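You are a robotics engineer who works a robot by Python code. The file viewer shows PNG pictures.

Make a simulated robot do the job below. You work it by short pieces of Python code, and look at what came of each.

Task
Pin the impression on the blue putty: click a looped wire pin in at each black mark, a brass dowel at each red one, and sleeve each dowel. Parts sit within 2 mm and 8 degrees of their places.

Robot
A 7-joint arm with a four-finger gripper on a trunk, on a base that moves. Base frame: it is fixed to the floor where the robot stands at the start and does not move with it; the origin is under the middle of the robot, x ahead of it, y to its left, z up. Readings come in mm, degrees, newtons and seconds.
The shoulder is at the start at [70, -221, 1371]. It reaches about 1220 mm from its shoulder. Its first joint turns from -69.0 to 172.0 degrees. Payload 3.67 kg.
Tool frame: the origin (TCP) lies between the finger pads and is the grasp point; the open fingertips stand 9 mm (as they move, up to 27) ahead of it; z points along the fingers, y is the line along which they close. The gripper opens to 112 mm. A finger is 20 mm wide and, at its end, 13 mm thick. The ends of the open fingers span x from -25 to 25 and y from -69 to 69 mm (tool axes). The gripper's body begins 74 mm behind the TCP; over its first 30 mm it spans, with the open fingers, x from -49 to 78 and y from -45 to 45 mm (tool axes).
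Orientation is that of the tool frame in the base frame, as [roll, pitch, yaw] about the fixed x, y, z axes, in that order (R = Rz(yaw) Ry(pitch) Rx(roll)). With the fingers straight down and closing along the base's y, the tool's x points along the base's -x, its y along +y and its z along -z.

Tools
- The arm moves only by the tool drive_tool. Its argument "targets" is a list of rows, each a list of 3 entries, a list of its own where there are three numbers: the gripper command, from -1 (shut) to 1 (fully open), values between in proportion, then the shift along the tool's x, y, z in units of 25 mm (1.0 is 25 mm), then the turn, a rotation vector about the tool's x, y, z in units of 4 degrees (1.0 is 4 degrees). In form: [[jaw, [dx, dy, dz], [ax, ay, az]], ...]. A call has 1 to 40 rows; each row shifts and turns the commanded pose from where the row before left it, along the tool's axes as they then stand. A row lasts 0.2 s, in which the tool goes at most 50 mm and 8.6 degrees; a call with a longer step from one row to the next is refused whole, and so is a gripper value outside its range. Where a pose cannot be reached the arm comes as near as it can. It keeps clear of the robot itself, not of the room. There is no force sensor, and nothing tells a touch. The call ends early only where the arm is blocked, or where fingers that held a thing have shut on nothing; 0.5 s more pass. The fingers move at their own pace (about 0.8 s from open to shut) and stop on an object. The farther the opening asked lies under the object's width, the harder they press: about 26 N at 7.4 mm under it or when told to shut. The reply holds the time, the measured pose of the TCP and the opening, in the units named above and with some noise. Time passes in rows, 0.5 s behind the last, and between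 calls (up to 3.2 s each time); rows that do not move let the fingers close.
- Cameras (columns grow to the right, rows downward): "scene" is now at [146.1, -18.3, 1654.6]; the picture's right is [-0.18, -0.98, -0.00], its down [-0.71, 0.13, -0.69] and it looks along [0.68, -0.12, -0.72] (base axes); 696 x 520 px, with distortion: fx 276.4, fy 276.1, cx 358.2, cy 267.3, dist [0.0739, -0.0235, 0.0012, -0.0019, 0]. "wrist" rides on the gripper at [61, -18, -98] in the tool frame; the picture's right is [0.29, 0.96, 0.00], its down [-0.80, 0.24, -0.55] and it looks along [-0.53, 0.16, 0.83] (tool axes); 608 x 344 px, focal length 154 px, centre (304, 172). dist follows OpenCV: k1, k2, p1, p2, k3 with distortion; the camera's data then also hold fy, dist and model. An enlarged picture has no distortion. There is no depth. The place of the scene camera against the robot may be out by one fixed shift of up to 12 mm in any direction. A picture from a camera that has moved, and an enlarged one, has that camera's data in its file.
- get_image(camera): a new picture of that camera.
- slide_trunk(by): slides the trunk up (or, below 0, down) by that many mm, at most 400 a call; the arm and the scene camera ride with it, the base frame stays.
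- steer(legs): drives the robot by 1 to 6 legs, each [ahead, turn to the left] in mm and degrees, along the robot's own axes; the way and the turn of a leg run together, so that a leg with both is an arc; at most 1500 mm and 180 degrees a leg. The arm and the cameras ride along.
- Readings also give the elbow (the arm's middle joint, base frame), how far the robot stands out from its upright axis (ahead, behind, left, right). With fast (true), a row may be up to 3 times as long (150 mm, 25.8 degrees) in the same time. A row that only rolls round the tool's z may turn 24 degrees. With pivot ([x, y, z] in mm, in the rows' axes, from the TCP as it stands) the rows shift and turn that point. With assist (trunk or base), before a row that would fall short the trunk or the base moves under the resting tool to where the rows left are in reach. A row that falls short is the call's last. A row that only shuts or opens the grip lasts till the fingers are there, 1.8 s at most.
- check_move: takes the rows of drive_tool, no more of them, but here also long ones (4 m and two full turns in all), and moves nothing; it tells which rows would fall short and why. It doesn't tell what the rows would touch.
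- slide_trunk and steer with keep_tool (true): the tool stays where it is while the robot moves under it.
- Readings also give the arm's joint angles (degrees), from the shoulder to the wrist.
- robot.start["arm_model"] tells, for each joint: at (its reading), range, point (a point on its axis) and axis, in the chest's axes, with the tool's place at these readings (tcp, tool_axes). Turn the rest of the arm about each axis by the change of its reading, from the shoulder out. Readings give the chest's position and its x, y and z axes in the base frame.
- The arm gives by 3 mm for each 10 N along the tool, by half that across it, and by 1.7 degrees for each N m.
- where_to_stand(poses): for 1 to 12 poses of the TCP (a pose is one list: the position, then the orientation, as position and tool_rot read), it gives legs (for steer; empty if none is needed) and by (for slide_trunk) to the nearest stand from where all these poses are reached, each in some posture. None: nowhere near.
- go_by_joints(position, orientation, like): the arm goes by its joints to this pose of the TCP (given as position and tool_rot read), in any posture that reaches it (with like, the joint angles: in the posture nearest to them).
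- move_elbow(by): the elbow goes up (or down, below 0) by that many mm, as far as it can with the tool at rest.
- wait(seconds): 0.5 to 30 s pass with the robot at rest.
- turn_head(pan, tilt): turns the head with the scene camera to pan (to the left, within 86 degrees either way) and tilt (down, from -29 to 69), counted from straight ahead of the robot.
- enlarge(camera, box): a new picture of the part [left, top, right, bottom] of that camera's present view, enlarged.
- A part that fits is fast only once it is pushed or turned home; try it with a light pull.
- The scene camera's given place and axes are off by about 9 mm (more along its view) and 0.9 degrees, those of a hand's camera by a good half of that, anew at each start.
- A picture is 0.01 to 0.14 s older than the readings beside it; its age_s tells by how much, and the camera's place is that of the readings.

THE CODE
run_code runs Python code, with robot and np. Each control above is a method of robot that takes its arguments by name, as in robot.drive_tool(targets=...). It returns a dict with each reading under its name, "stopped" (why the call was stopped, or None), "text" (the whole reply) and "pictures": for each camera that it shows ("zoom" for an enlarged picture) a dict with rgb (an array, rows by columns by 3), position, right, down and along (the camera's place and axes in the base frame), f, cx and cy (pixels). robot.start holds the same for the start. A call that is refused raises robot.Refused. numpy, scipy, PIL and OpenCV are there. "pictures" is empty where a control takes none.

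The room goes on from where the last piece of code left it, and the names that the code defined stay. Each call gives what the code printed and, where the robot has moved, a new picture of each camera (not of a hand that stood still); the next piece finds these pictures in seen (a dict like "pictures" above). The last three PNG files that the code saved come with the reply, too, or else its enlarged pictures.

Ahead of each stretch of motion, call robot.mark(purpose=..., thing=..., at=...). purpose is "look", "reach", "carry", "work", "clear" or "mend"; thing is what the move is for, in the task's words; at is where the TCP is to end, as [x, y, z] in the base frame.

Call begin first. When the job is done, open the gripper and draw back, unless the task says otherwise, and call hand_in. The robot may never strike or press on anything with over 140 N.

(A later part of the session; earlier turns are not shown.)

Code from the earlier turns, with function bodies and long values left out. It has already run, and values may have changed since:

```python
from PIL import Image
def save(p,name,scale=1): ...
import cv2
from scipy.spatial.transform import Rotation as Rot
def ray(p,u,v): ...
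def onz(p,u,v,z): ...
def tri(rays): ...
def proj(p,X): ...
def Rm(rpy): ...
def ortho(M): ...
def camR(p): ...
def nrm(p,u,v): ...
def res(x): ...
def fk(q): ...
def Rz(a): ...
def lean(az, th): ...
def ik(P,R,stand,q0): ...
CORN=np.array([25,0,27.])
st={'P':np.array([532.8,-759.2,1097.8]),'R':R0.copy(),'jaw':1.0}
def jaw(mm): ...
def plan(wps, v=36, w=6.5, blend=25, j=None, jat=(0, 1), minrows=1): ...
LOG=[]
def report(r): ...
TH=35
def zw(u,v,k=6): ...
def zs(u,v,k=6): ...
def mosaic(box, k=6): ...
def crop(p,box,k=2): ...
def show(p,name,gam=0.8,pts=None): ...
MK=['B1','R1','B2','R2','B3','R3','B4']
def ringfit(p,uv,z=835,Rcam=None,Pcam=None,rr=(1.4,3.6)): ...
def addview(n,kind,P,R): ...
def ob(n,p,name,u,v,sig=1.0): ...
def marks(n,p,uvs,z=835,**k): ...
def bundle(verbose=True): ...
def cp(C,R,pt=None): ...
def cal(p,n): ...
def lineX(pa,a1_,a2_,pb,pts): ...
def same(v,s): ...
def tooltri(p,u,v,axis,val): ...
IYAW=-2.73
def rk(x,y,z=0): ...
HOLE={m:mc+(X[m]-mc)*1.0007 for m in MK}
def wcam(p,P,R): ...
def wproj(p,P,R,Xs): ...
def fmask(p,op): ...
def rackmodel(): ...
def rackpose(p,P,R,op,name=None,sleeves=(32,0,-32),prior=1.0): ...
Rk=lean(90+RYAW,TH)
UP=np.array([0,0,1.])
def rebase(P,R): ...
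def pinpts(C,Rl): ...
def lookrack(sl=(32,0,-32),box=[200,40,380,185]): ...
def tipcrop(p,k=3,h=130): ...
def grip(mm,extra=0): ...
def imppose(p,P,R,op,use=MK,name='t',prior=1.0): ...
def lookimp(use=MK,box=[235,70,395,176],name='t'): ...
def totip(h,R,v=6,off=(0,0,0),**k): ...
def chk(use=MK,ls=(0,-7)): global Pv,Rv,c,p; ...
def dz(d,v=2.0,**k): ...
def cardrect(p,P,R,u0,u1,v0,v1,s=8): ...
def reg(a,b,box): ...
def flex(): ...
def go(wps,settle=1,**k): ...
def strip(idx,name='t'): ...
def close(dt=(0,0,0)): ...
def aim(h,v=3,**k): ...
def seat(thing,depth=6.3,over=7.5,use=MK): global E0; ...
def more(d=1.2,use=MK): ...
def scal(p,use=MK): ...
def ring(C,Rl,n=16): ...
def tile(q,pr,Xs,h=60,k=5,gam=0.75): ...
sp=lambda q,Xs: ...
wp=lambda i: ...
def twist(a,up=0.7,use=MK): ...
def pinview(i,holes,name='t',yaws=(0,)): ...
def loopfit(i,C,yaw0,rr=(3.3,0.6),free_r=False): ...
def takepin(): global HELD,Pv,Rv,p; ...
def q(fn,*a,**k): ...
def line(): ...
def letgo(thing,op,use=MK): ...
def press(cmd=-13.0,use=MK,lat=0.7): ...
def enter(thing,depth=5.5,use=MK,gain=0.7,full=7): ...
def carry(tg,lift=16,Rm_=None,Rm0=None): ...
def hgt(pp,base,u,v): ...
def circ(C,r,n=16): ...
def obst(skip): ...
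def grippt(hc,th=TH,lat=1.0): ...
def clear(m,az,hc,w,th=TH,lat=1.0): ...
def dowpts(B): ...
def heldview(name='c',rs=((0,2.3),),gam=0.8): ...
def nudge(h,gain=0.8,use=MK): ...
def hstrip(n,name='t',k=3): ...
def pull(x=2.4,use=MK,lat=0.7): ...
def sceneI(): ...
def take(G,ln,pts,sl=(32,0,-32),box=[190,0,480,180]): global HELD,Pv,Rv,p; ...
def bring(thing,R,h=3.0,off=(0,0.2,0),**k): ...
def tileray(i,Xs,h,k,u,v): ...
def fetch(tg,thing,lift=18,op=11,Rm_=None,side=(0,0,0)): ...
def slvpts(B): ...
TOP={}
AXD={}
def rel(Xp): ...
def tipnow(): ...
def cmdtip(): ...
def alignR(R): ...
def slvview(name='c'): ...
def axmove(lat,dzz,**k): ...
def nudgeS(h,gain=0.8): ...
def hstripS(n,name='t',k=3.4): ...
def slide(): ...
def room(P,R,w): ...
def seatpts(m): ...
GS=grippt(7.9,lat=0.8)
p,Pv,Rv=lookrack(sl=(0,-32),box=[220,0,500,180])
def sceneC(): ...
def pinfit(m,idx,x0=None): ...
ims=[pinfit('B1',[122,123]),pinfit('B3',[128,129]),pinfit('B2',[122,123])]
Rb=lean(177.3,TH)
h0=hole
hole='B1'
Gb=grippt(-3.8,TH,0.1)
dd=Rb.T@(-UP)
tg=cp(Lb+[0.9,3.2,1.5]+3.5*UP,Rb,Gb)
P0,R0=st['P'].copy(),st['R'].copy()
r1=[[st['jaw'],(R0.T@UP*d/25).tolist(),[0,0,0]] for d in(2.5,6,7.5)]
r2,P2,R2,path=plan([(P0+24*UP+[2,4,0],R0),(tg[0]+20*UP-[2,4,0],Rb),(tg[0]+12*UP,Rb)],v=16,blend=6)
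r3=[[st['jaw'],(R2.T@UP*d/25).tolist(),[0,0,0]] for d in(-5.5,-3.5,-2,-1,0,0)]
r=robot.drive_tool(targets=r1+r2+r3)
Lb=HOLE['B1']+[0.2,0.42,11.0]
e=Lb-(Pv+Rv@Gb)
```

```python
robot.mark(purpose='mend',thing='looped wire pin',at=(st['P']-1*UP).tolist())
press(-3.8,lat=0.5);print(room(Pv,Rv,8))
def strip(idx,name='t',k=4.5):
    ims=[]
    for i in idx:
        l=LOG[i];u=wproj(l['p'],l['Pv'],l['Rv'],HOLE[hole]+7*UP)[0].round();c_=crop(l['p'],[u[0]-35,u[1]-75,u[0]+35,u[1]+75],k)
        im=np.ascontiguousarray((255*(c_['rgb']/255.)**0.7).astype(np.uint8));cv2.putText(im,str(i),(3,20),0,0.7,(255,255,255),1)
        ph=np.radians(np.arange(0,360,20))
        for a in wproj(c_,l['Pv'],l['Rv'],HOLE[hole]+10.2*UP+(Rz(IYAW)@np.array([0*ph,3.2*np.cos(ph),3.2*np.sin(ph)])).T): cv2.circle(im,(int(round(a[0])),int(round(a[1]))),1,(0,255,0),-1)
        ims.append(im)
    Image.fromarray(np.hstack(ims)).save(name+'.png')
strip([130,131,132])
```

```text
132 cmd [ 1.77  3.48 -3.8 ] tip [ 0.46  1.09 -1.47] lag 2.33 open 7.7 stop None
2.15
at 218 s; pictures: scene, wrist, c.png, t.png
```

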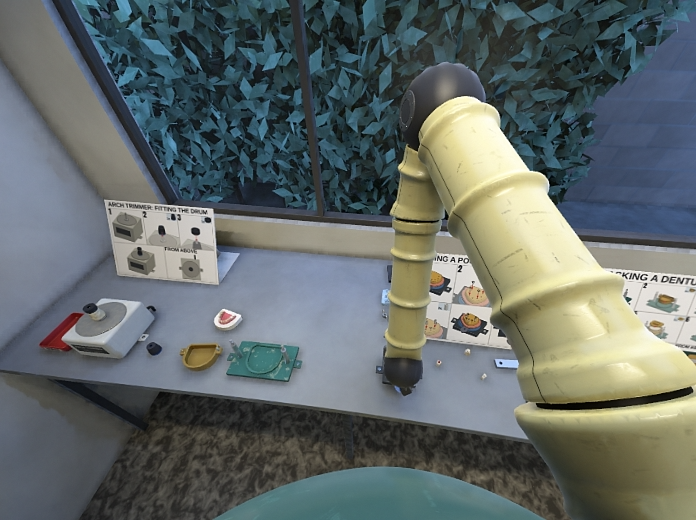

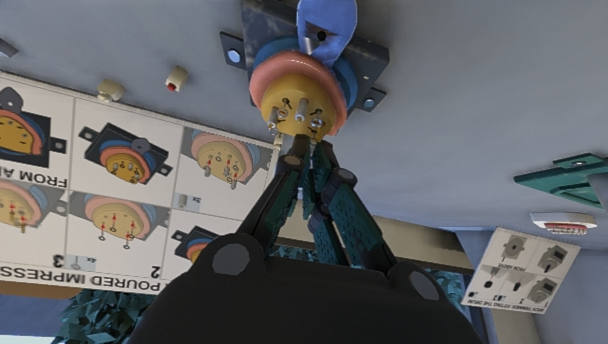

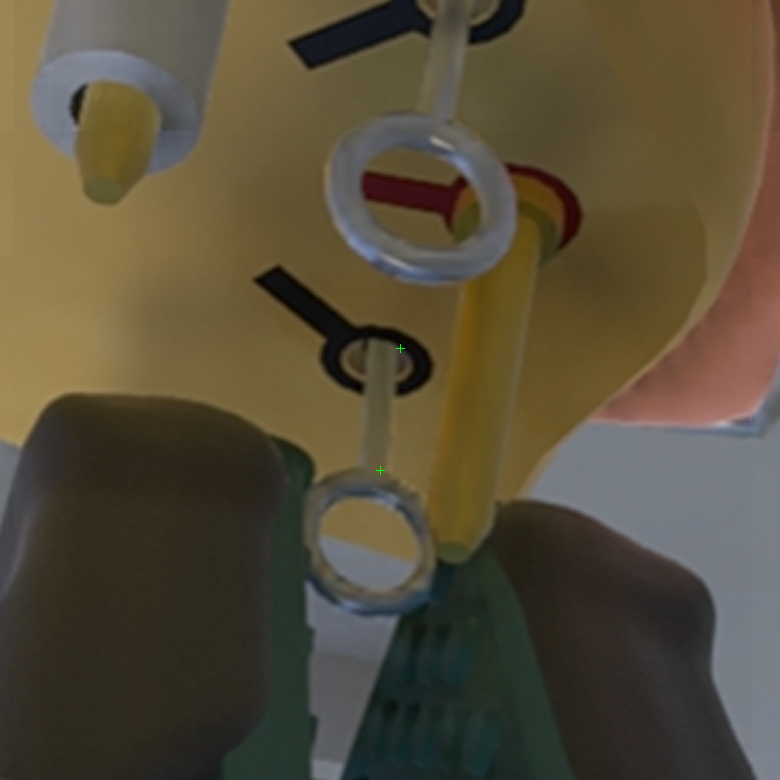

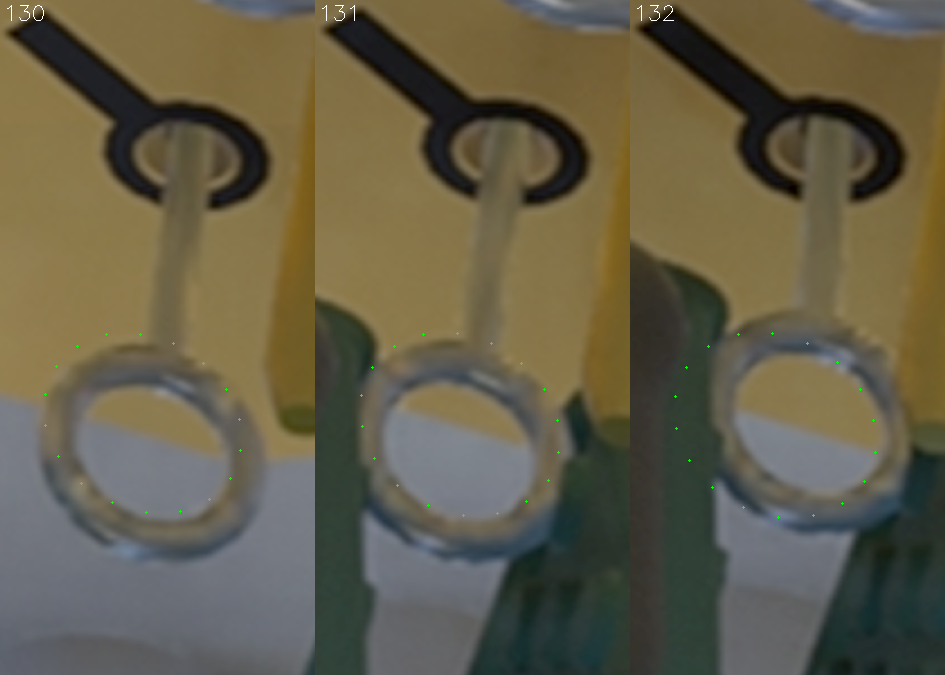

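```python
for i,l in enumerate(LOG):
    if 'Pv' in l and l['P'][0]<900:
        C=l['Pv']+l['Rv']@CORN;m=min(MK,key=lambda m:np.linalg.norm((HOLE[m]-C)[:2]))
        print(i,m,'op',l['op'],'cmdz',round((l['P']+l['R']@CORN)[2]-848,2),'z',round(C[2]-848,2),'v-c',(l['Pv']-l['P']).round(2),'m-c',(l['Pm']-l['P']).round(1))
```

```text
1 B4 op 1.1 cmdz 5.55 z 5.06 v-c [ 0.16  0.13 -0.49] m-c [ 0.1 -0.6  0.2]
12 B4 op 1.8 cmdz 6.55 z 6.76 v-c [0.58 0.06 0.2 ] m-c [ 2.  -0.8  0.5]
13 B4 op 1.3 cmdz 12.35 z 15.11 v-c [ 0.6  -0.04  2.76] m-c [-0.  -0.1  3.1]
14 B4 op 1.3 cmdz 4.55 z 4.66 v-c [-0.15  0.05  0.12] m-c [ 0.7 -0.3 -0.7]
15 B4 op 1.3 cmdz 0.55 z 3.0 v-c [-0.08  0.46  2.46] m-c [-0.2  0.4  2.1]
16 B4 op 1.3 cmdz 0.55 z 2.63 v-c [-0.05  0.7   2.09] m-c [-0.2  0.6  1.9]
17 B4 op 1.3 cmdz 4.55 z 3.3 v-c [ 0.09  0.56 -1.25] m-c [-0.   0.4 -1.5]
18 B4 op 1.3 cmdz 4.55 z 3.3 v-c [ 0.08  0.56 -1.26] m-c [-0.   0.4 -1.5]
19 B4 op 1.3 cmdz 5.55 z 3.54 v-c [-0.23  0.51 -2.01] m-c [-0.5  0.1 -1.6]
20 B4 op 1.3 cmdz 7.15 z 4.15 v-c [-0.4   0.5  -3.01] m-c [-0.3 -0.6 -2.3]
21 B4 op 1.3 cmdz 8.65 z 5.61 v-c [-0.07  0.21 -3.06] m-c [-0.1 -1.1 -4. ]
22 B4 op 1.3 cmdz 10.65 z 7.75 v-c [-0.34 -0.23 -2.92] m-c [ 0.3  0.1 -2.7]
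23 B4 op 1.7 cmdz 12.65 z 10.26 v-c [-0.66 -0.14 -2.4 ] m-c [-0.8  0.1 -2.4]
24 B4 op 1.0 cmdz 14.65 z 12.62 v-c [-1.09 -0.65 -2.03] m-c [-1.2 -0.2 -2. ]
25 B4 op 1.0 cmdz 16.65 z 14.87 v-c [-0.13 -0.7  -1.78] m-c [-0.1 -1.7 -2. ]
26 B4 op 1.0 cmdz 5.55 z 5.24 v-c [-0.49 -0.54 -0.29] m-c [-0.6 -1.   0.4]
27 B4 op 1.0 cmdz -1.95 z 1.71 v-c [-0.7  -0.06  3.67] m-c [-0.8 -0.8  4.6]
28 B4 op 1.5 cmdz 4.35 z 1.99 v-c [-0.89 -0.04 -2.35] m-c [-1.  -0.7 -1.3]
29 B4 op 1.5 cmdz 5.85 z 2.46 v-c [-0.88 -0.22 -3.4 ] m-c [-0.7  0.1 -3.3]
30 B4 op 1.2 cmdz 7.35 z 3.1 v-c [-0.74 -0.34 -4.26] m-c [-2.4  0.9 -3.4]
31 B4 op 10.1 cmdz 7.35 z 4.87 v-c [-0.72 -0.91 -2.49] m-c [-0.5 -1.2 -3.1]
34 B3 op 1.0 cmdz 18.07 z 17.45 v-c [ 0.56 -1.12 -0.61] m-c [ 0.  -1.7  0.3]
35 B3 op 1.0 cmdz 13.99 z 13.69 v-c [ 0.8  -0.8  -0.29] m-c [ 1.8 -1.5 -1. ]
36 B3 op 1.0 cmdz 6.57 z 7.01 v-c [ 0.28 -0.46  0.46] m-c [1.  0.8 0.3]
37 B3 op 1.0 cmdz -1.68 z 3.3 v-c [0.14 0.64 4.99] m-c [0.2 0.  5.1]
38 B3 op 1.0 cmdz 8.15 z 5.13 v-c [ 0.34  0.34 -3.04] m-c [ 0.   1.6 -2. ]
39 B3 op 1.0 cmdz 9.35 z 6.51 v-c [ 0.01  0.13 -2.85] m-c [ 0.2  0.5 -4. ]
40 B3 op 1.0 cmdz 17.35 z 16.42 v-c [-0.69 -0.41 -0.92] m-c [-0.9 -0.7 -0.8]
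41 B3 op 1.0 cmdz 7.91 z 8.61 v-c [-0.99 -0.82  0.7 ] m-c [-0.1 -0.9  0.5]
42 B3 op 1.0 cmdz -4.09 z -0.1 v-c [-0.79  0.16  4.  ] m-c [-0.5 -0.5  3.7]
43 B3 op 1.0 cmdz 2.8 z 1.26 v-c [-0.61 -0.31 -1.52] m-c [ 0.6 -0.1 -0.8]
44 B3 op 1.0 cmdz 3.5 z 1.45 v-c [-0.66 -0.52 -2.06] m-c [ 0.7 -0.3 -1.3]
45 B3 op 10.4 cmdz 3.5 z 2.51 v-c [ 0.05 -0.17 -1.  ] m-c [ 0.2 -0.4 -0.5]
48 B1 op 1.2 cmdz 15.79 z 15.21 v-c [-0.36  1.77 -0.58] m-c [-0.3  0.8 -0.1]
49 B1 op 1.2 cmdz 12.87 z 12.53 v-c [ 0.2   0.32 -0.33] m-c [-1.  -0.8 -0.6]
50 B1 op 1.2 cmdz 12.12 z 11.3 v-c [ 0.02  0.19 -0.81] m-c [0.6 0.3 0.1]
51 B1 op 1.2 cmdz 9.62 z 10.1 v-c [-0.04  0.04  0.49] m-c [0.  0.5 1.5]
52 B1 op 1.2 cmdz 7.12 z 8.31 v-c [-0.01  0.08  1.2 ] m-c [ 0.1 -0.3  1. ]
53 B1 op 1.2 cmdz 5.12 z 6.32 v-c [0.06 0.05 1.2 ] m-c [-0.8 -0.5  1.5]
54 B1 op 1.2 cmdz 3.12 z 4.1 v-c [0.12 0.27 0.99] m-c [ 0.3 -0.7  2. ]
55 B1 op 1.2 cmdz 1.12 z 3.51 v-c [0.17 0.48 2.4 ] m-c [ 0.4 -0.5  3.5]
56 B1 op 1.2 cmdz -1.88 z 2.62 v-c [0.24 0.98 4.51] m-c [0.2 0.2 4. ]
57 B1 op 1.2 cmdz 6.42 z 4.27 v-c [ 0.64  0.2  -2.15] m-c [-0.4 -0.3 -2.1]
58 B1 op 7.2 cmdz 6.42 z 5.58 v-c [ 1.53  0.2  -0.85] m-c [ 2.1  0.8 -0.2]
59 B1 op 1.1 cmdz 6.42 z 5.41 v-c [ 0.86  0.15 -1.01] m-c [ 2.4 -0.7 -1.6]
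60 B1 op 1.1 cmdz -0.99 z 2.64 v-c [0.63 1.13 3.62] m-c [1.5 2.  4.3]
61 B1 op 1.1 cmdz 5.34 z 3.82 v-c [ 0.78  0.4  -1.53] m-c [ 1.  -0.5 -0.6]
62 B1 op 7.5 cmdz 5.34 z 4.84 v-c [ 0.89 -0.14 -0.51] m-c [ 0.6 -1.1 -1. ]
63 B4 op 7.5 cmdz 5.51 z 7.0 v-c [-1.14  0.89  1.49] m-c [-1.   1.   0.5]
64 B4 op 1.4 cmdz 3.98 z 4.63 v-c [-0.98  0.54  0.65] m-c [-1.3 -0.   0. ]
65 B4 op 1.4 cmdz 14.35 z 14.53 v-c [ 0.09 -0.55  0.18] m-c [-0.2 -1.4 -0.1]
66 B4 op 1.4 cmdz 6.05 z 7.44 v-c [-0.33 -0.47  1.39] m-c [ 0.9 -1.   1. ]
67 B4 op 1.4 cmdz -1.45 z 2.38 v-c [-0.04 -0.12  3.82] m-c [ 0.1 -0.3  4.6]
68 B4 op 1.4 cmdz 5.18 z 3.02 v-c [-0.16 -0.65 -2.14] m-c [-0.7 -1.5 -2.2]
69 B4 op 7.1 cmdz 5.18 z 3.79 v-c [ 0.35  0.45 -1.37] m-c [ 0.6  0.4 -1. ]
72 B2 op 1.2 cmdz 15.05 z 14.82 v-c [-0.31 -0.16 -0.22] m-c [ 0.4 -1.7 -0.4]
73 B2 op 1.2 cmdz 6.55 z 6.65 v-c [-0.13 -0.45  0.1 ] m-c [-1.7  0.3  0.5]
74 B2 op 1.2 cmdz -0.95 z 3.25 v-c [-0.37  0.42  4.21] m-c [ 0.  -0.6  3.7]
75 B2 op 1.2 cmdz 6.06 z 4.43 v-c [ 0.24 -0.23 -1.61] m-c [ 0.1 -0.9 -2.2]
76 B2 op 7.2 cmdz 6.06 z 5.81 v-c [ 0.7  -0.84 -0.26] m-c [ 0.6 -1.6 -0.7]
77 B2 op 1.1 cmdz 6.06 z 5.69 v-c [ 0.25 -0.95 -0.38] m-c [-0.3 -1.7 -0.8]
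78 B2 op 1.1 cmdz -0.52 z 3.91 v-c [-0.   -0.15  4.42] m-c [-0.5 -0.8  4.2]
79 B2 op 1.1 cmdz 5.91 z 4.35 v-c [-0.31 -0.81 -1.56] m-c [-0.9 -1.3 -1.8]
80 B2 op 7.4 cmdz 5.91 z 4.26 v-c [-0.05 -0.64 -1.63] m-c [-0.6 -1.3 -1.9]
83 R2 op 2.7 cmdz 20.75 z 19.39 v-c [ 0.72  0.16 -1.37] m-c [ 1.5  0.7 -1.6]
84 R2 op 2.7 cmdz 18.9 z 17.6 v-c [ 0.43  0.25 -1.32] m-c [ 0.7 -0.4 -1.4]
85 R2 op 2.7 cmdz 12.05 z 12.09 v-c [0.93 0.27 0.02] m-c [1.6 0.  0.2]
86 R2 op 2.7 cmdz 4.55 z 7.85 v-c [ 0.7  -0.02  3.31] m-c [ 1.6 -1.2  3.3]
87 R2 op 2.7 cmdz 10.25 z 8.29 v-c [ 0.45 -1.36 -1.96] m-c [ 1.5 -2.4 -1.9]
88 R2 op 8.1 cmdz 10.25 z 9.12 v-c [-0.38 -1.75 -1.13] m-c [ 0.3 -2.5 -0.3]
91 R3 op 2.8 cmdz 22.06 z 20.39 v-c [-1.42 -2.07 -1.66] m-c [ 0.4 -1.1 -1.6]
92 R3 op 2.8 cmdz 19.03 z 18.35 v-c [-2.1  -2.19 -0.66] m-c [-0.7 -1.4  0.2]
93 R3 op 2.8 cmdz 11.56 z 13.13 v-c [-2.51 -1.91  1.59] m-c [-0.7 -0.2  2.7]
94 R3 op 2.8 cmdz 4.56 z 8.5 v-c [-2.86 -1.99  3.95] m-c [-0.7 -1.5  4.6]
95 R3 op 2.8 cmdz 10.61 z 8.59 v-c [-2.33 -1.8  -2.02] m-c [-0.2 -1.3 -1.4]
96 R3 op 7.9 cmdz 10.61 z 9.78 v-c [-1.47 -2.57 -0.83] m-c [-0.3 -1.  -1. ]
99 R1 op 2.9 cmdz 20.01 z 19.65 v-c [-0.83 -3.3  -0.37] m-c [-0.1 -1.8  0.6]
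100 R1 op 2.9 cmdz 17.18 z 16.89 v-c [-1.69 -2.71 -0.28] m-c [ 0.3 -3.2  0.9]
101 R1 op 2.9 cmdz 11.01 z 13.37 v-c [-1.95 -2.25  2.35] m-c [ 0.3 -1.1  3.1]
102 R1 op 2.9 cmdz 8.01 z 10.0 v-c [-2.47 -1.74  2.  ] m-c [-1.2 -0.5  1.7]
103 R1 op 2.9 cmdz 3.51 z 7.17 v-c [-3.17 -1.53  3.64] m-c [-1.5 -0.3  3.7]
104 R1 op 2.9 cmdz 9.17 z 7.26 v-c [-2.88 -2.15 -1.93] m-c [-1.1 -0.9 -1.7]
105 R1 op 8.0 cmdz 9.17 z 8.18 v-c [-1.68 -3.34 -0.97] m-c [-0.3 -2.2 -0.4]
108 R2 op 6.1 cmdz 28.71 z 28.76 v-c [-1.03 -2.13  0.04] m-c [ 0.6 -0.8  1. ]
109 R2 op 6.1 cmdz 26.5 z 26.33 v-c [-0.7  -1.38 -0.17] m-c [-0.5 -0.8 -1.6]
110 R2 op 6.1 cmdz 21.25 z 20.38 v-c [-0.42 -1.06 -0.88] m-c [ 0.2 -2.  -0.3]
111 R2 op 6.1 cmdz 15.25 z 14.66 v-c [ 0.03 -1.2  -0.59] m-c [ 1.3 -1.6 -0.2]
112 R2 op 6.1 cmdz 9.25 z 9.65 v-c [-0.67 -0.67  0.39] m-c [-0.3 -0.6 -0.1]
113 R2 op 6.1 cmdz 4.25 z 8.31 v-c [-0.94 -0.87  4.07] m-c [-1.3 -1.7  2.9]
114 R2 op 6.1 cmdz 10.31 z 10.19 v-c [-0.54 -1.02 -0.12] m-c [-0.3 -1.4 -0.4]
115 R2 op 6.1 cmdz 26.25 z 24.3 v-c [-0.69 -0.54 -1.95] m-c [-0.4 -1.3 -0.9]
116 R2 op 6.1 cmdz 19.75 z 18.79 v-c [-0.39 -1.06 -0.96] m-c [ 0.3 -1.7 -0.7]
117 R2 op 6.1 cmdz 3.45 z 8.12 v-c [-0.57 -1.24  4.67] m-c [-0.4 -0.8  5.7]
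118 R2 op 6.1 cmdz 8.52 z 8.32 v-c [-0.47 -1.19 -0.2 ] m-c [-0.4 -0.8  0.8]
119 R2 op 10.9 cmdz 8.52 z 8.16 v-c [-0.27 -1.41 -0.36] m-c [-0.2 -1.   0.6]
122 R3 op 6.0 cmdz 30.34 z 29.84 v-c [-1.13 -3.36 -0.48] m-c [ 1.  -3.  -0.7]
123 R3 op 6.0 cmdz 27.64 z 25.92 v-c [-0.68 -3.15 -1.7 ] m-c [ 0.9 -2.3 -0.6]
124 R3 op 6.0 cmdz 21.84 z 19.76 v-c [-0.9  -3.54 -2.07] m-c [-0.4 -2.8 -0.7]
125 R3 op 6.0 cmdz 15.84 z 14.32 v-c [-0.7  -3.28 -1.51] m-c [ 1.4 -1.6 -1.3]
126 R3 op 6.0 cmdz 9.84 z 8.82 v-c [-0.98 -3.   -1.  ] m-c [ 1.3 -1.3  0.1]
127 R3 op 6.0 cmdz 4.84 z 8.43 v-c [-1.23 -2.97  3.62] m-c [ 1.1 -1.3  4.7]
128 R3 op 6.0 cmdz 8.84 z 8.53 v-c [-1.08 -2.97 -0.29] m-c [ 1.2 -1.3  0.8]
129 R3 op 14.1 cmdz 8.84 z 7.34 v-c [-0.75 -3.22 -1.48] m-c [ 1.2 -1.2 -0.9]
130 B1 op 14.1 cmdz 12.07 z 10.23 v-c [-1.35 -3.19 -1.82] m-c [ 0.5 -2.4 -1.6]
131 B1 op 7.7 cmdz 9.01 z 6.69 v-c [-1.16 -3.37 -2.32] m-c [ 1.5 -2.8 -2.3]
132 B1 op 7.7 cmdz 2.57 z 4.9 v-c [-1.28 -2.44  2.33] m-c [ 1.3 -1.1  4. ]
at 218 s; pictures: none, as the robot has not moved
```

```python
pull(3.1,lat=0.6);strip([131,132,133])
```

```text
133 cmd [1.17 3.5  1.63] tip [ 0.47  1.12 -0.96] lag -2.59 open 7.7 stop None
  rose 0.51
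at 219 s; pictures: scene, wrist, c.png, t.png
```

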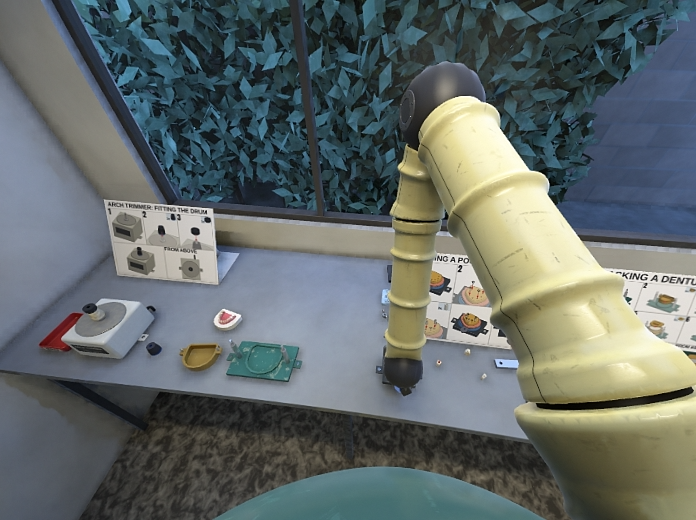

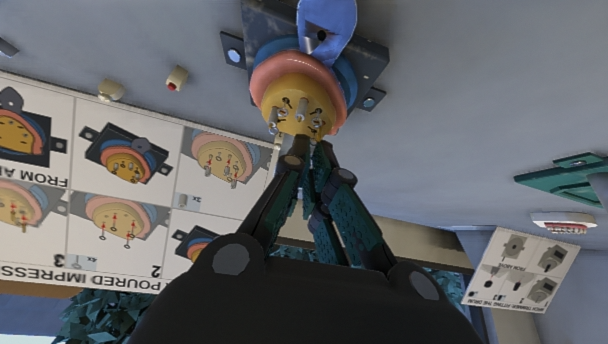

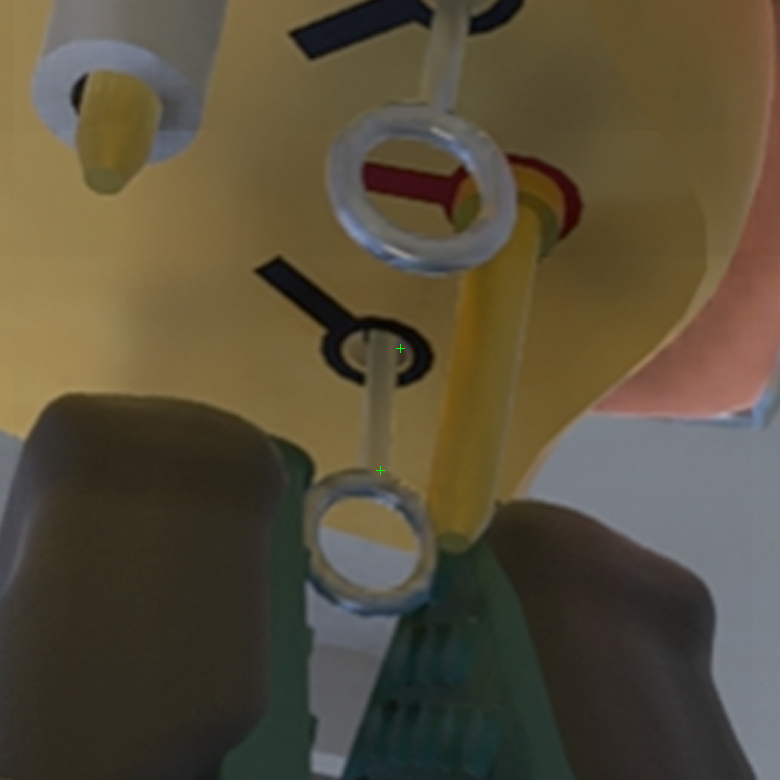

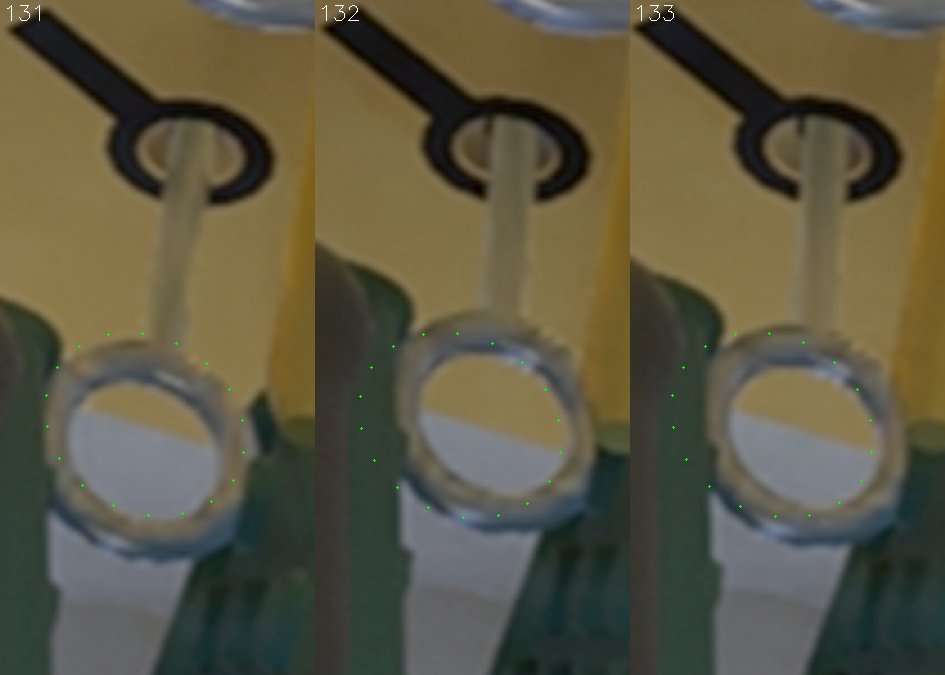

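```python
axmove([-0.2,-1.25],-0.2,v=1.3,settle=2);strip([131,132,133,134]);_=pinfit('B1',[134])
```

```text
134 cmd [0.97 2.25 1.43] tip [ 0.46  1.1  -0.94] lag -2.35 open 7.7 stop None
B1 dx,dy,height,yaw [  0.71   1.13   9.61 -22.29] lean 5.8
at 220 s; pictures: scene, wrist, c.png, t.png
```

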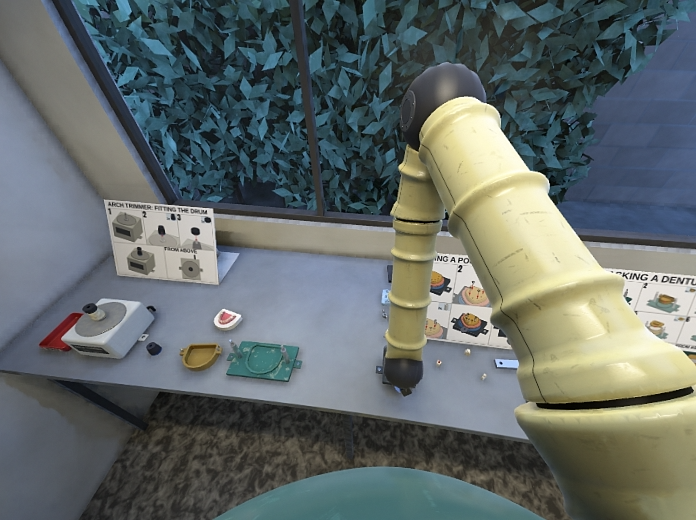

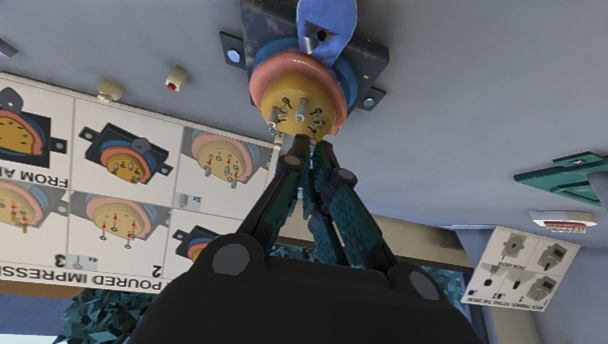

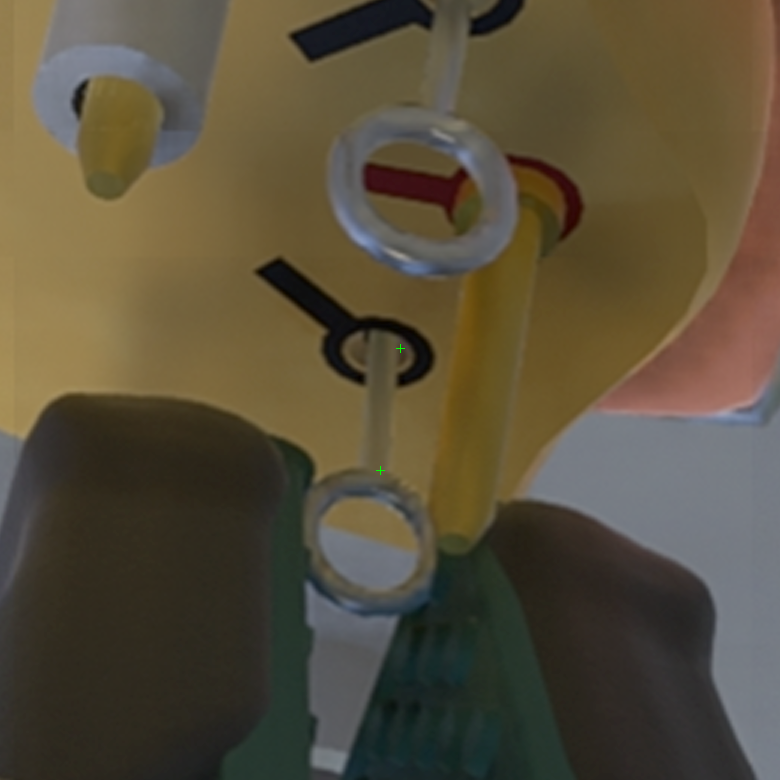

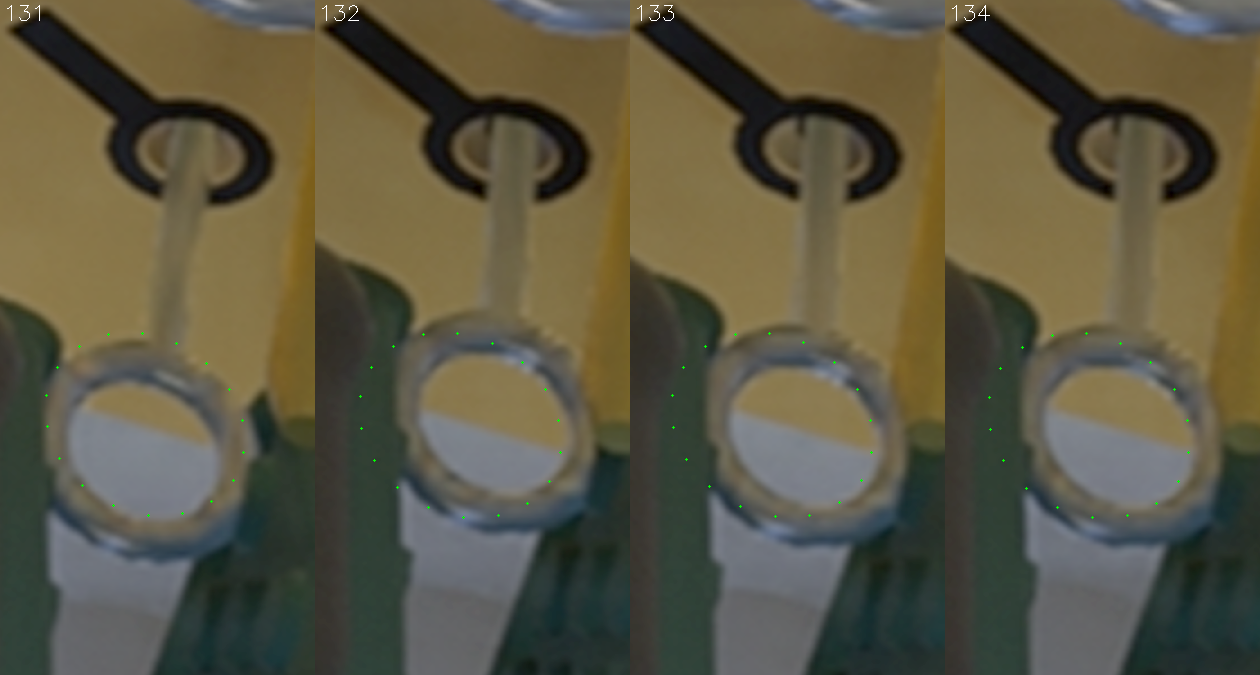

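```python
axmove([-0.2,-1.4],-0.2,v=1.4,settle=2);strip([131,133,134,135]);_=pinfit('B1',[135])
```

```text
135 cmd [0.77 0.85 1.23] tip [ 0.6   0.5  -0.81] lag -2.04 open 7.7 stop None
B1 dx,dy,height,yaw [  4.56   1.29   7.31 -20.63] lean 25.1
at 220 s; pictures: scene, wrist, c.png, t.png
```

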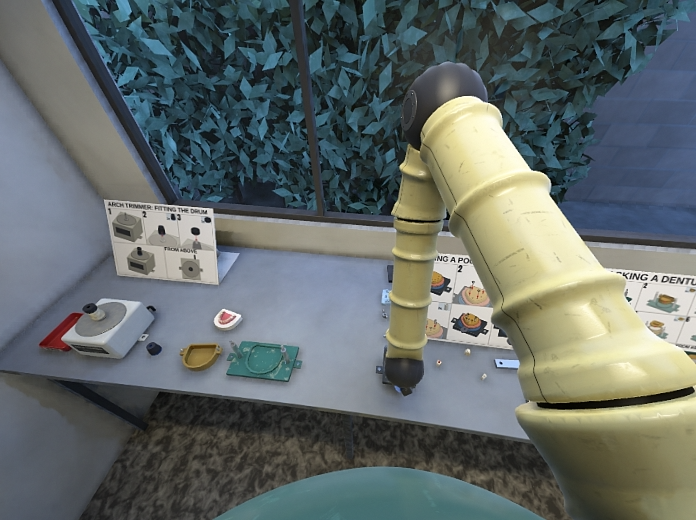

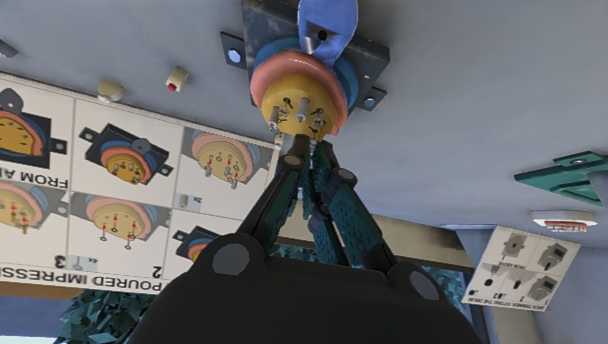

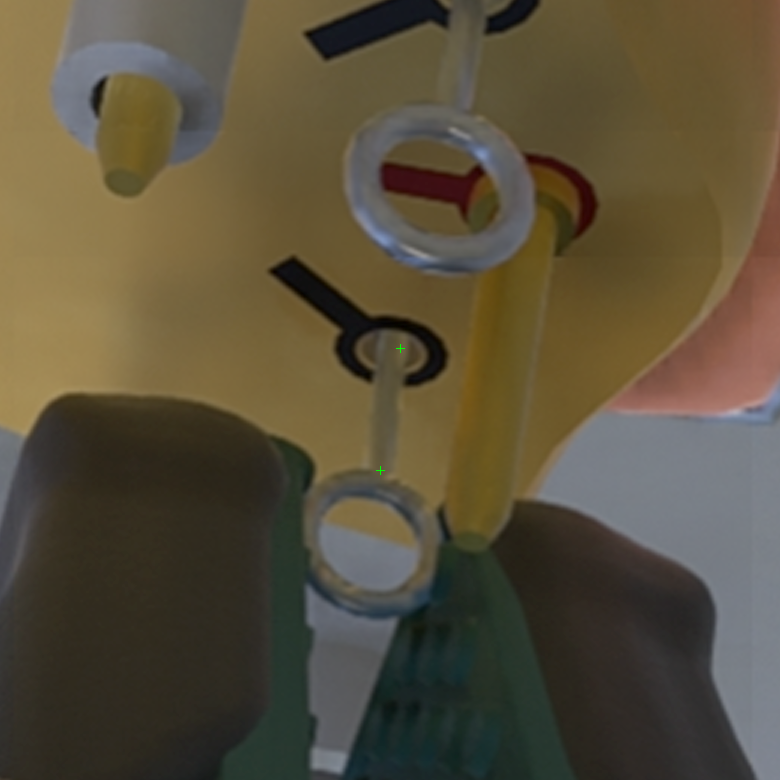

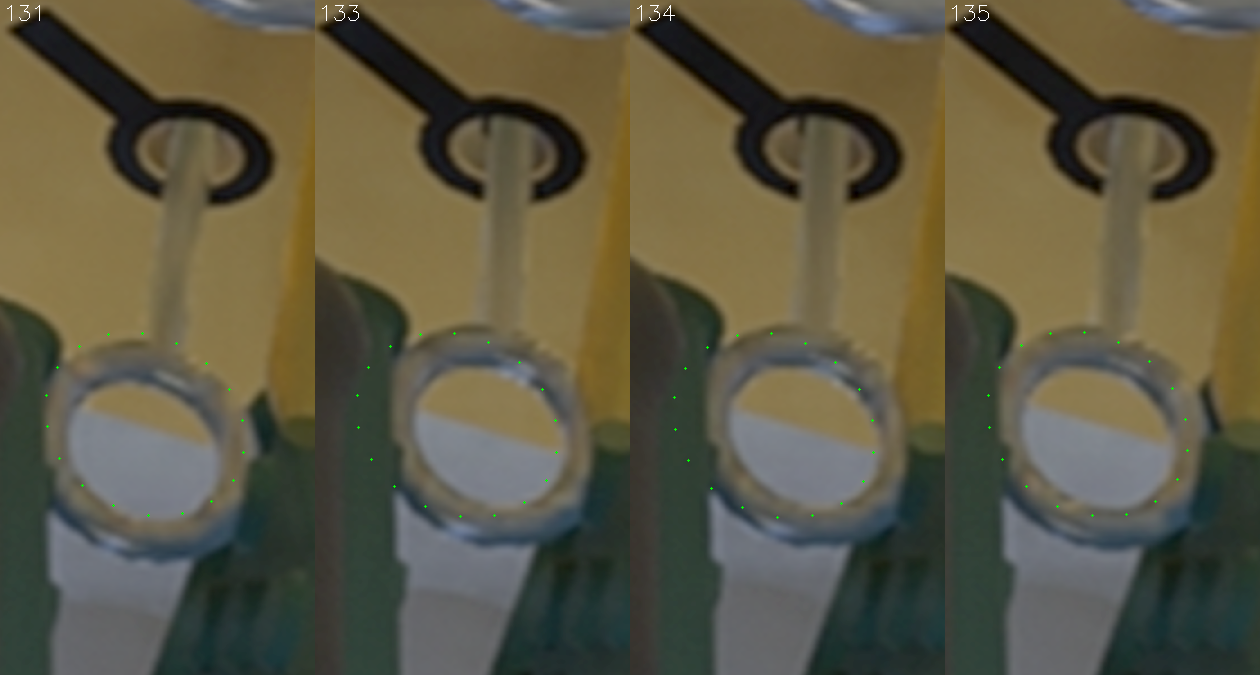

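```python
letgo('looped wire pin',14.5);strip([130,132,135,136]);im=pinfit('B1',[136]);print(Rv.T@(HOLE['B1']+[0.4,0.5,10.2]-Pv),room(Pv,Rv,14.5))
```

```text
136 cmd [0.77 0.85 1.23] tip [ 0.9  -1.09 -1.02] lag -2.25 open 14.0 stop None
  sprang -0.21
B1 dx,dy,height,yaw [-0.34  0.16 10.58 -3.35] lean 1.5
[22.6   1.56 22.79] 2.78
at 221 s; pictures: scene, wrist, c.png, t.png
```

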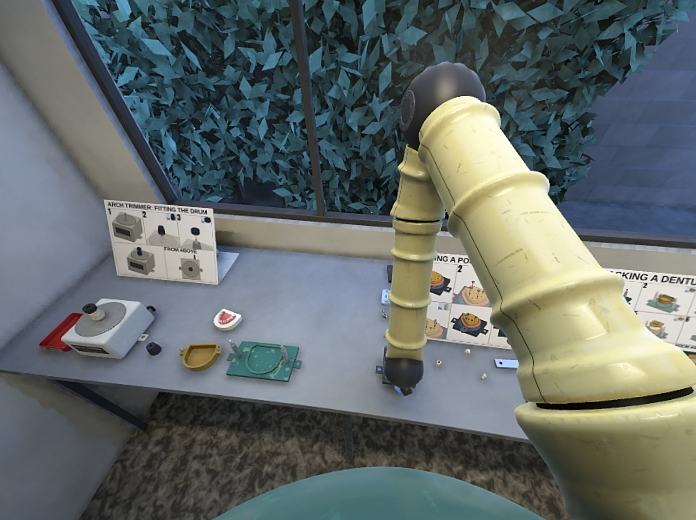

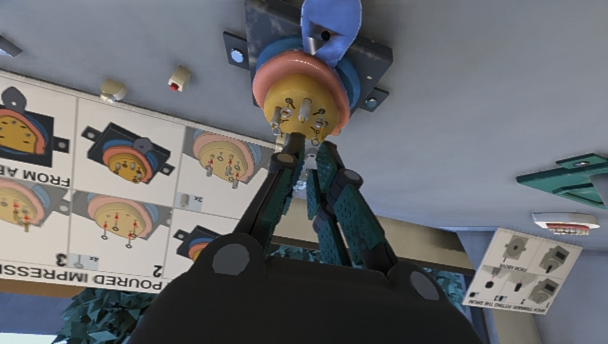

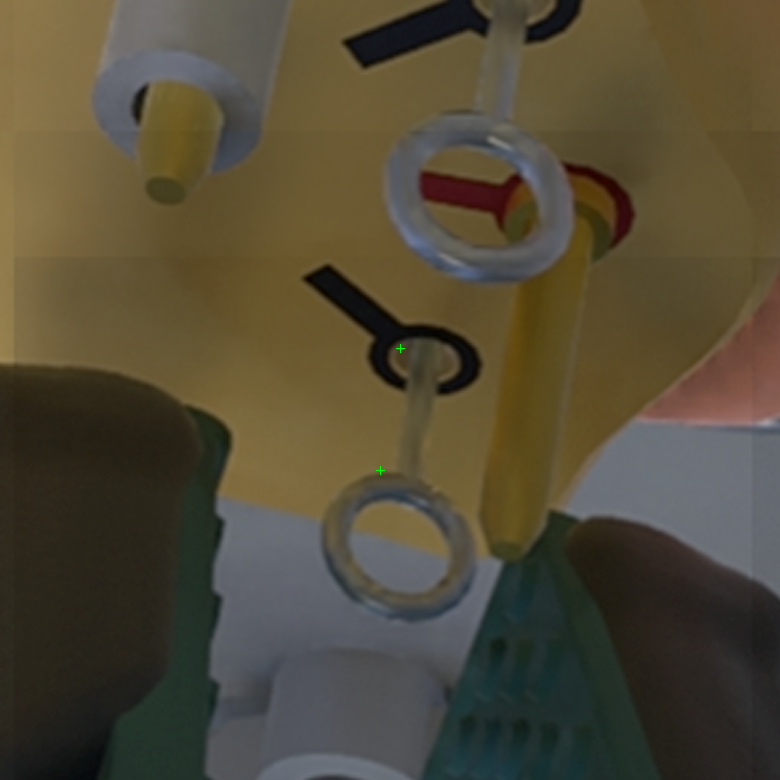

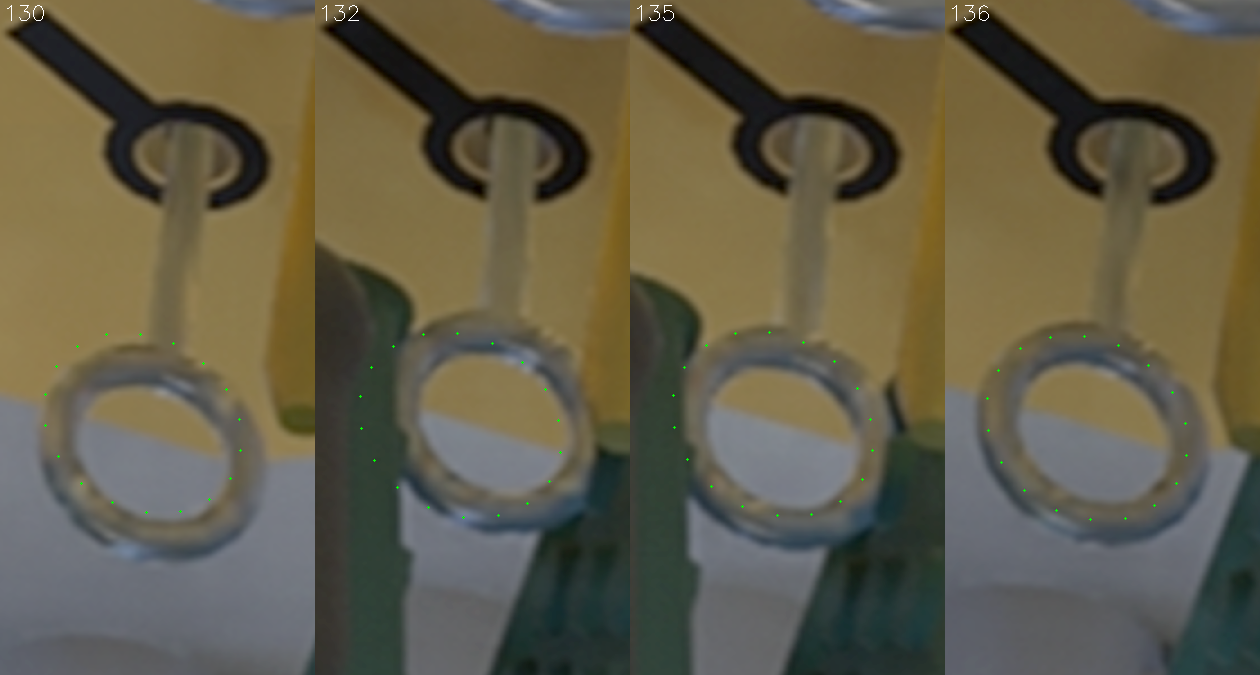

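```python
EOFF=np.array([1.4,-0.3,-0.9]);L=rk(-30,-32,0);print(L,[ (i,l['P'].round(0).tolist()) for i,l in enumerate(LOG) if l['P'][0]>1000 and 'Pv' in l and l['op']>7])
tg=cp(L,Rk,GS);print(tg[0])
```

```text
[1154.86 -104.25  812.42] [(2, [1196.0, -21.0, 888.0]), (3, [1210.0, -24.0, 854.0]), (4, [1210.0, -24.0, 854.0]), (32, [1210.0, -56.0, 855.0]), (46, [1213.0, -88.0, 854.0]), (70, [1215.0, -119.0, 855.0]), (81, [1180.0, -42.0, 860.0]), (89, [1181.0, -74.0, 860.0]), (97, [1183.0, -105.0, 859.0]), (106, [1149.0, -44.0, 857.0]), (120, [1152.0, -76.0, 857.0])]
[1155.14 -108.43  856.78]
at 221 s; pictures: none, as the robot has not moved
```

```python
fetch(tg,'sleeve',lift=20,op=14.5,Rm_=lean(145,TH),side=(0.3,1.8,0))
p,Pv,Rv=lookrack(sl=(-32,),box=[220,0,540,180])
print('base in tool',Rv.T@(L-Pv),GS)
u=wproj(p,Pv,Rv,L+6*UP)[0].round();c_=crop(p,[u[0]-100,u[1]-100,u[0]+100,u[1]+100],4);show(c_,'c',0.7,pts=wproj(c_,Pv,Rv,slvpts(L)))
```

```text
# 137 t 227.1 stopped None pos [1155.3 -109.1  855.7] err [ 1.56 -0.97 -1.98] rot err [ 0.01 -0.08 -0.11] open 14.0 q [96.7, 9.4, 14.1, 61.4, 117.3, 59.6, -41.1] elbow [852.7, -112.5, 1394.3] chest [211.0, 25.4, 1369.9]
rack fit n 100 med 0.02 vs reading [-0.24  1.29  0.49] [-0.08 -0.02  0.03]
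vision-command [ 1.32  0.33 -1.49] [-0.07 -0.1  -0.08]
base in tool [28.07 -0.04 33.77] [28.88  0.   33.93]
at 227 s; pictures: scene, wrist, t.png, c.png
```

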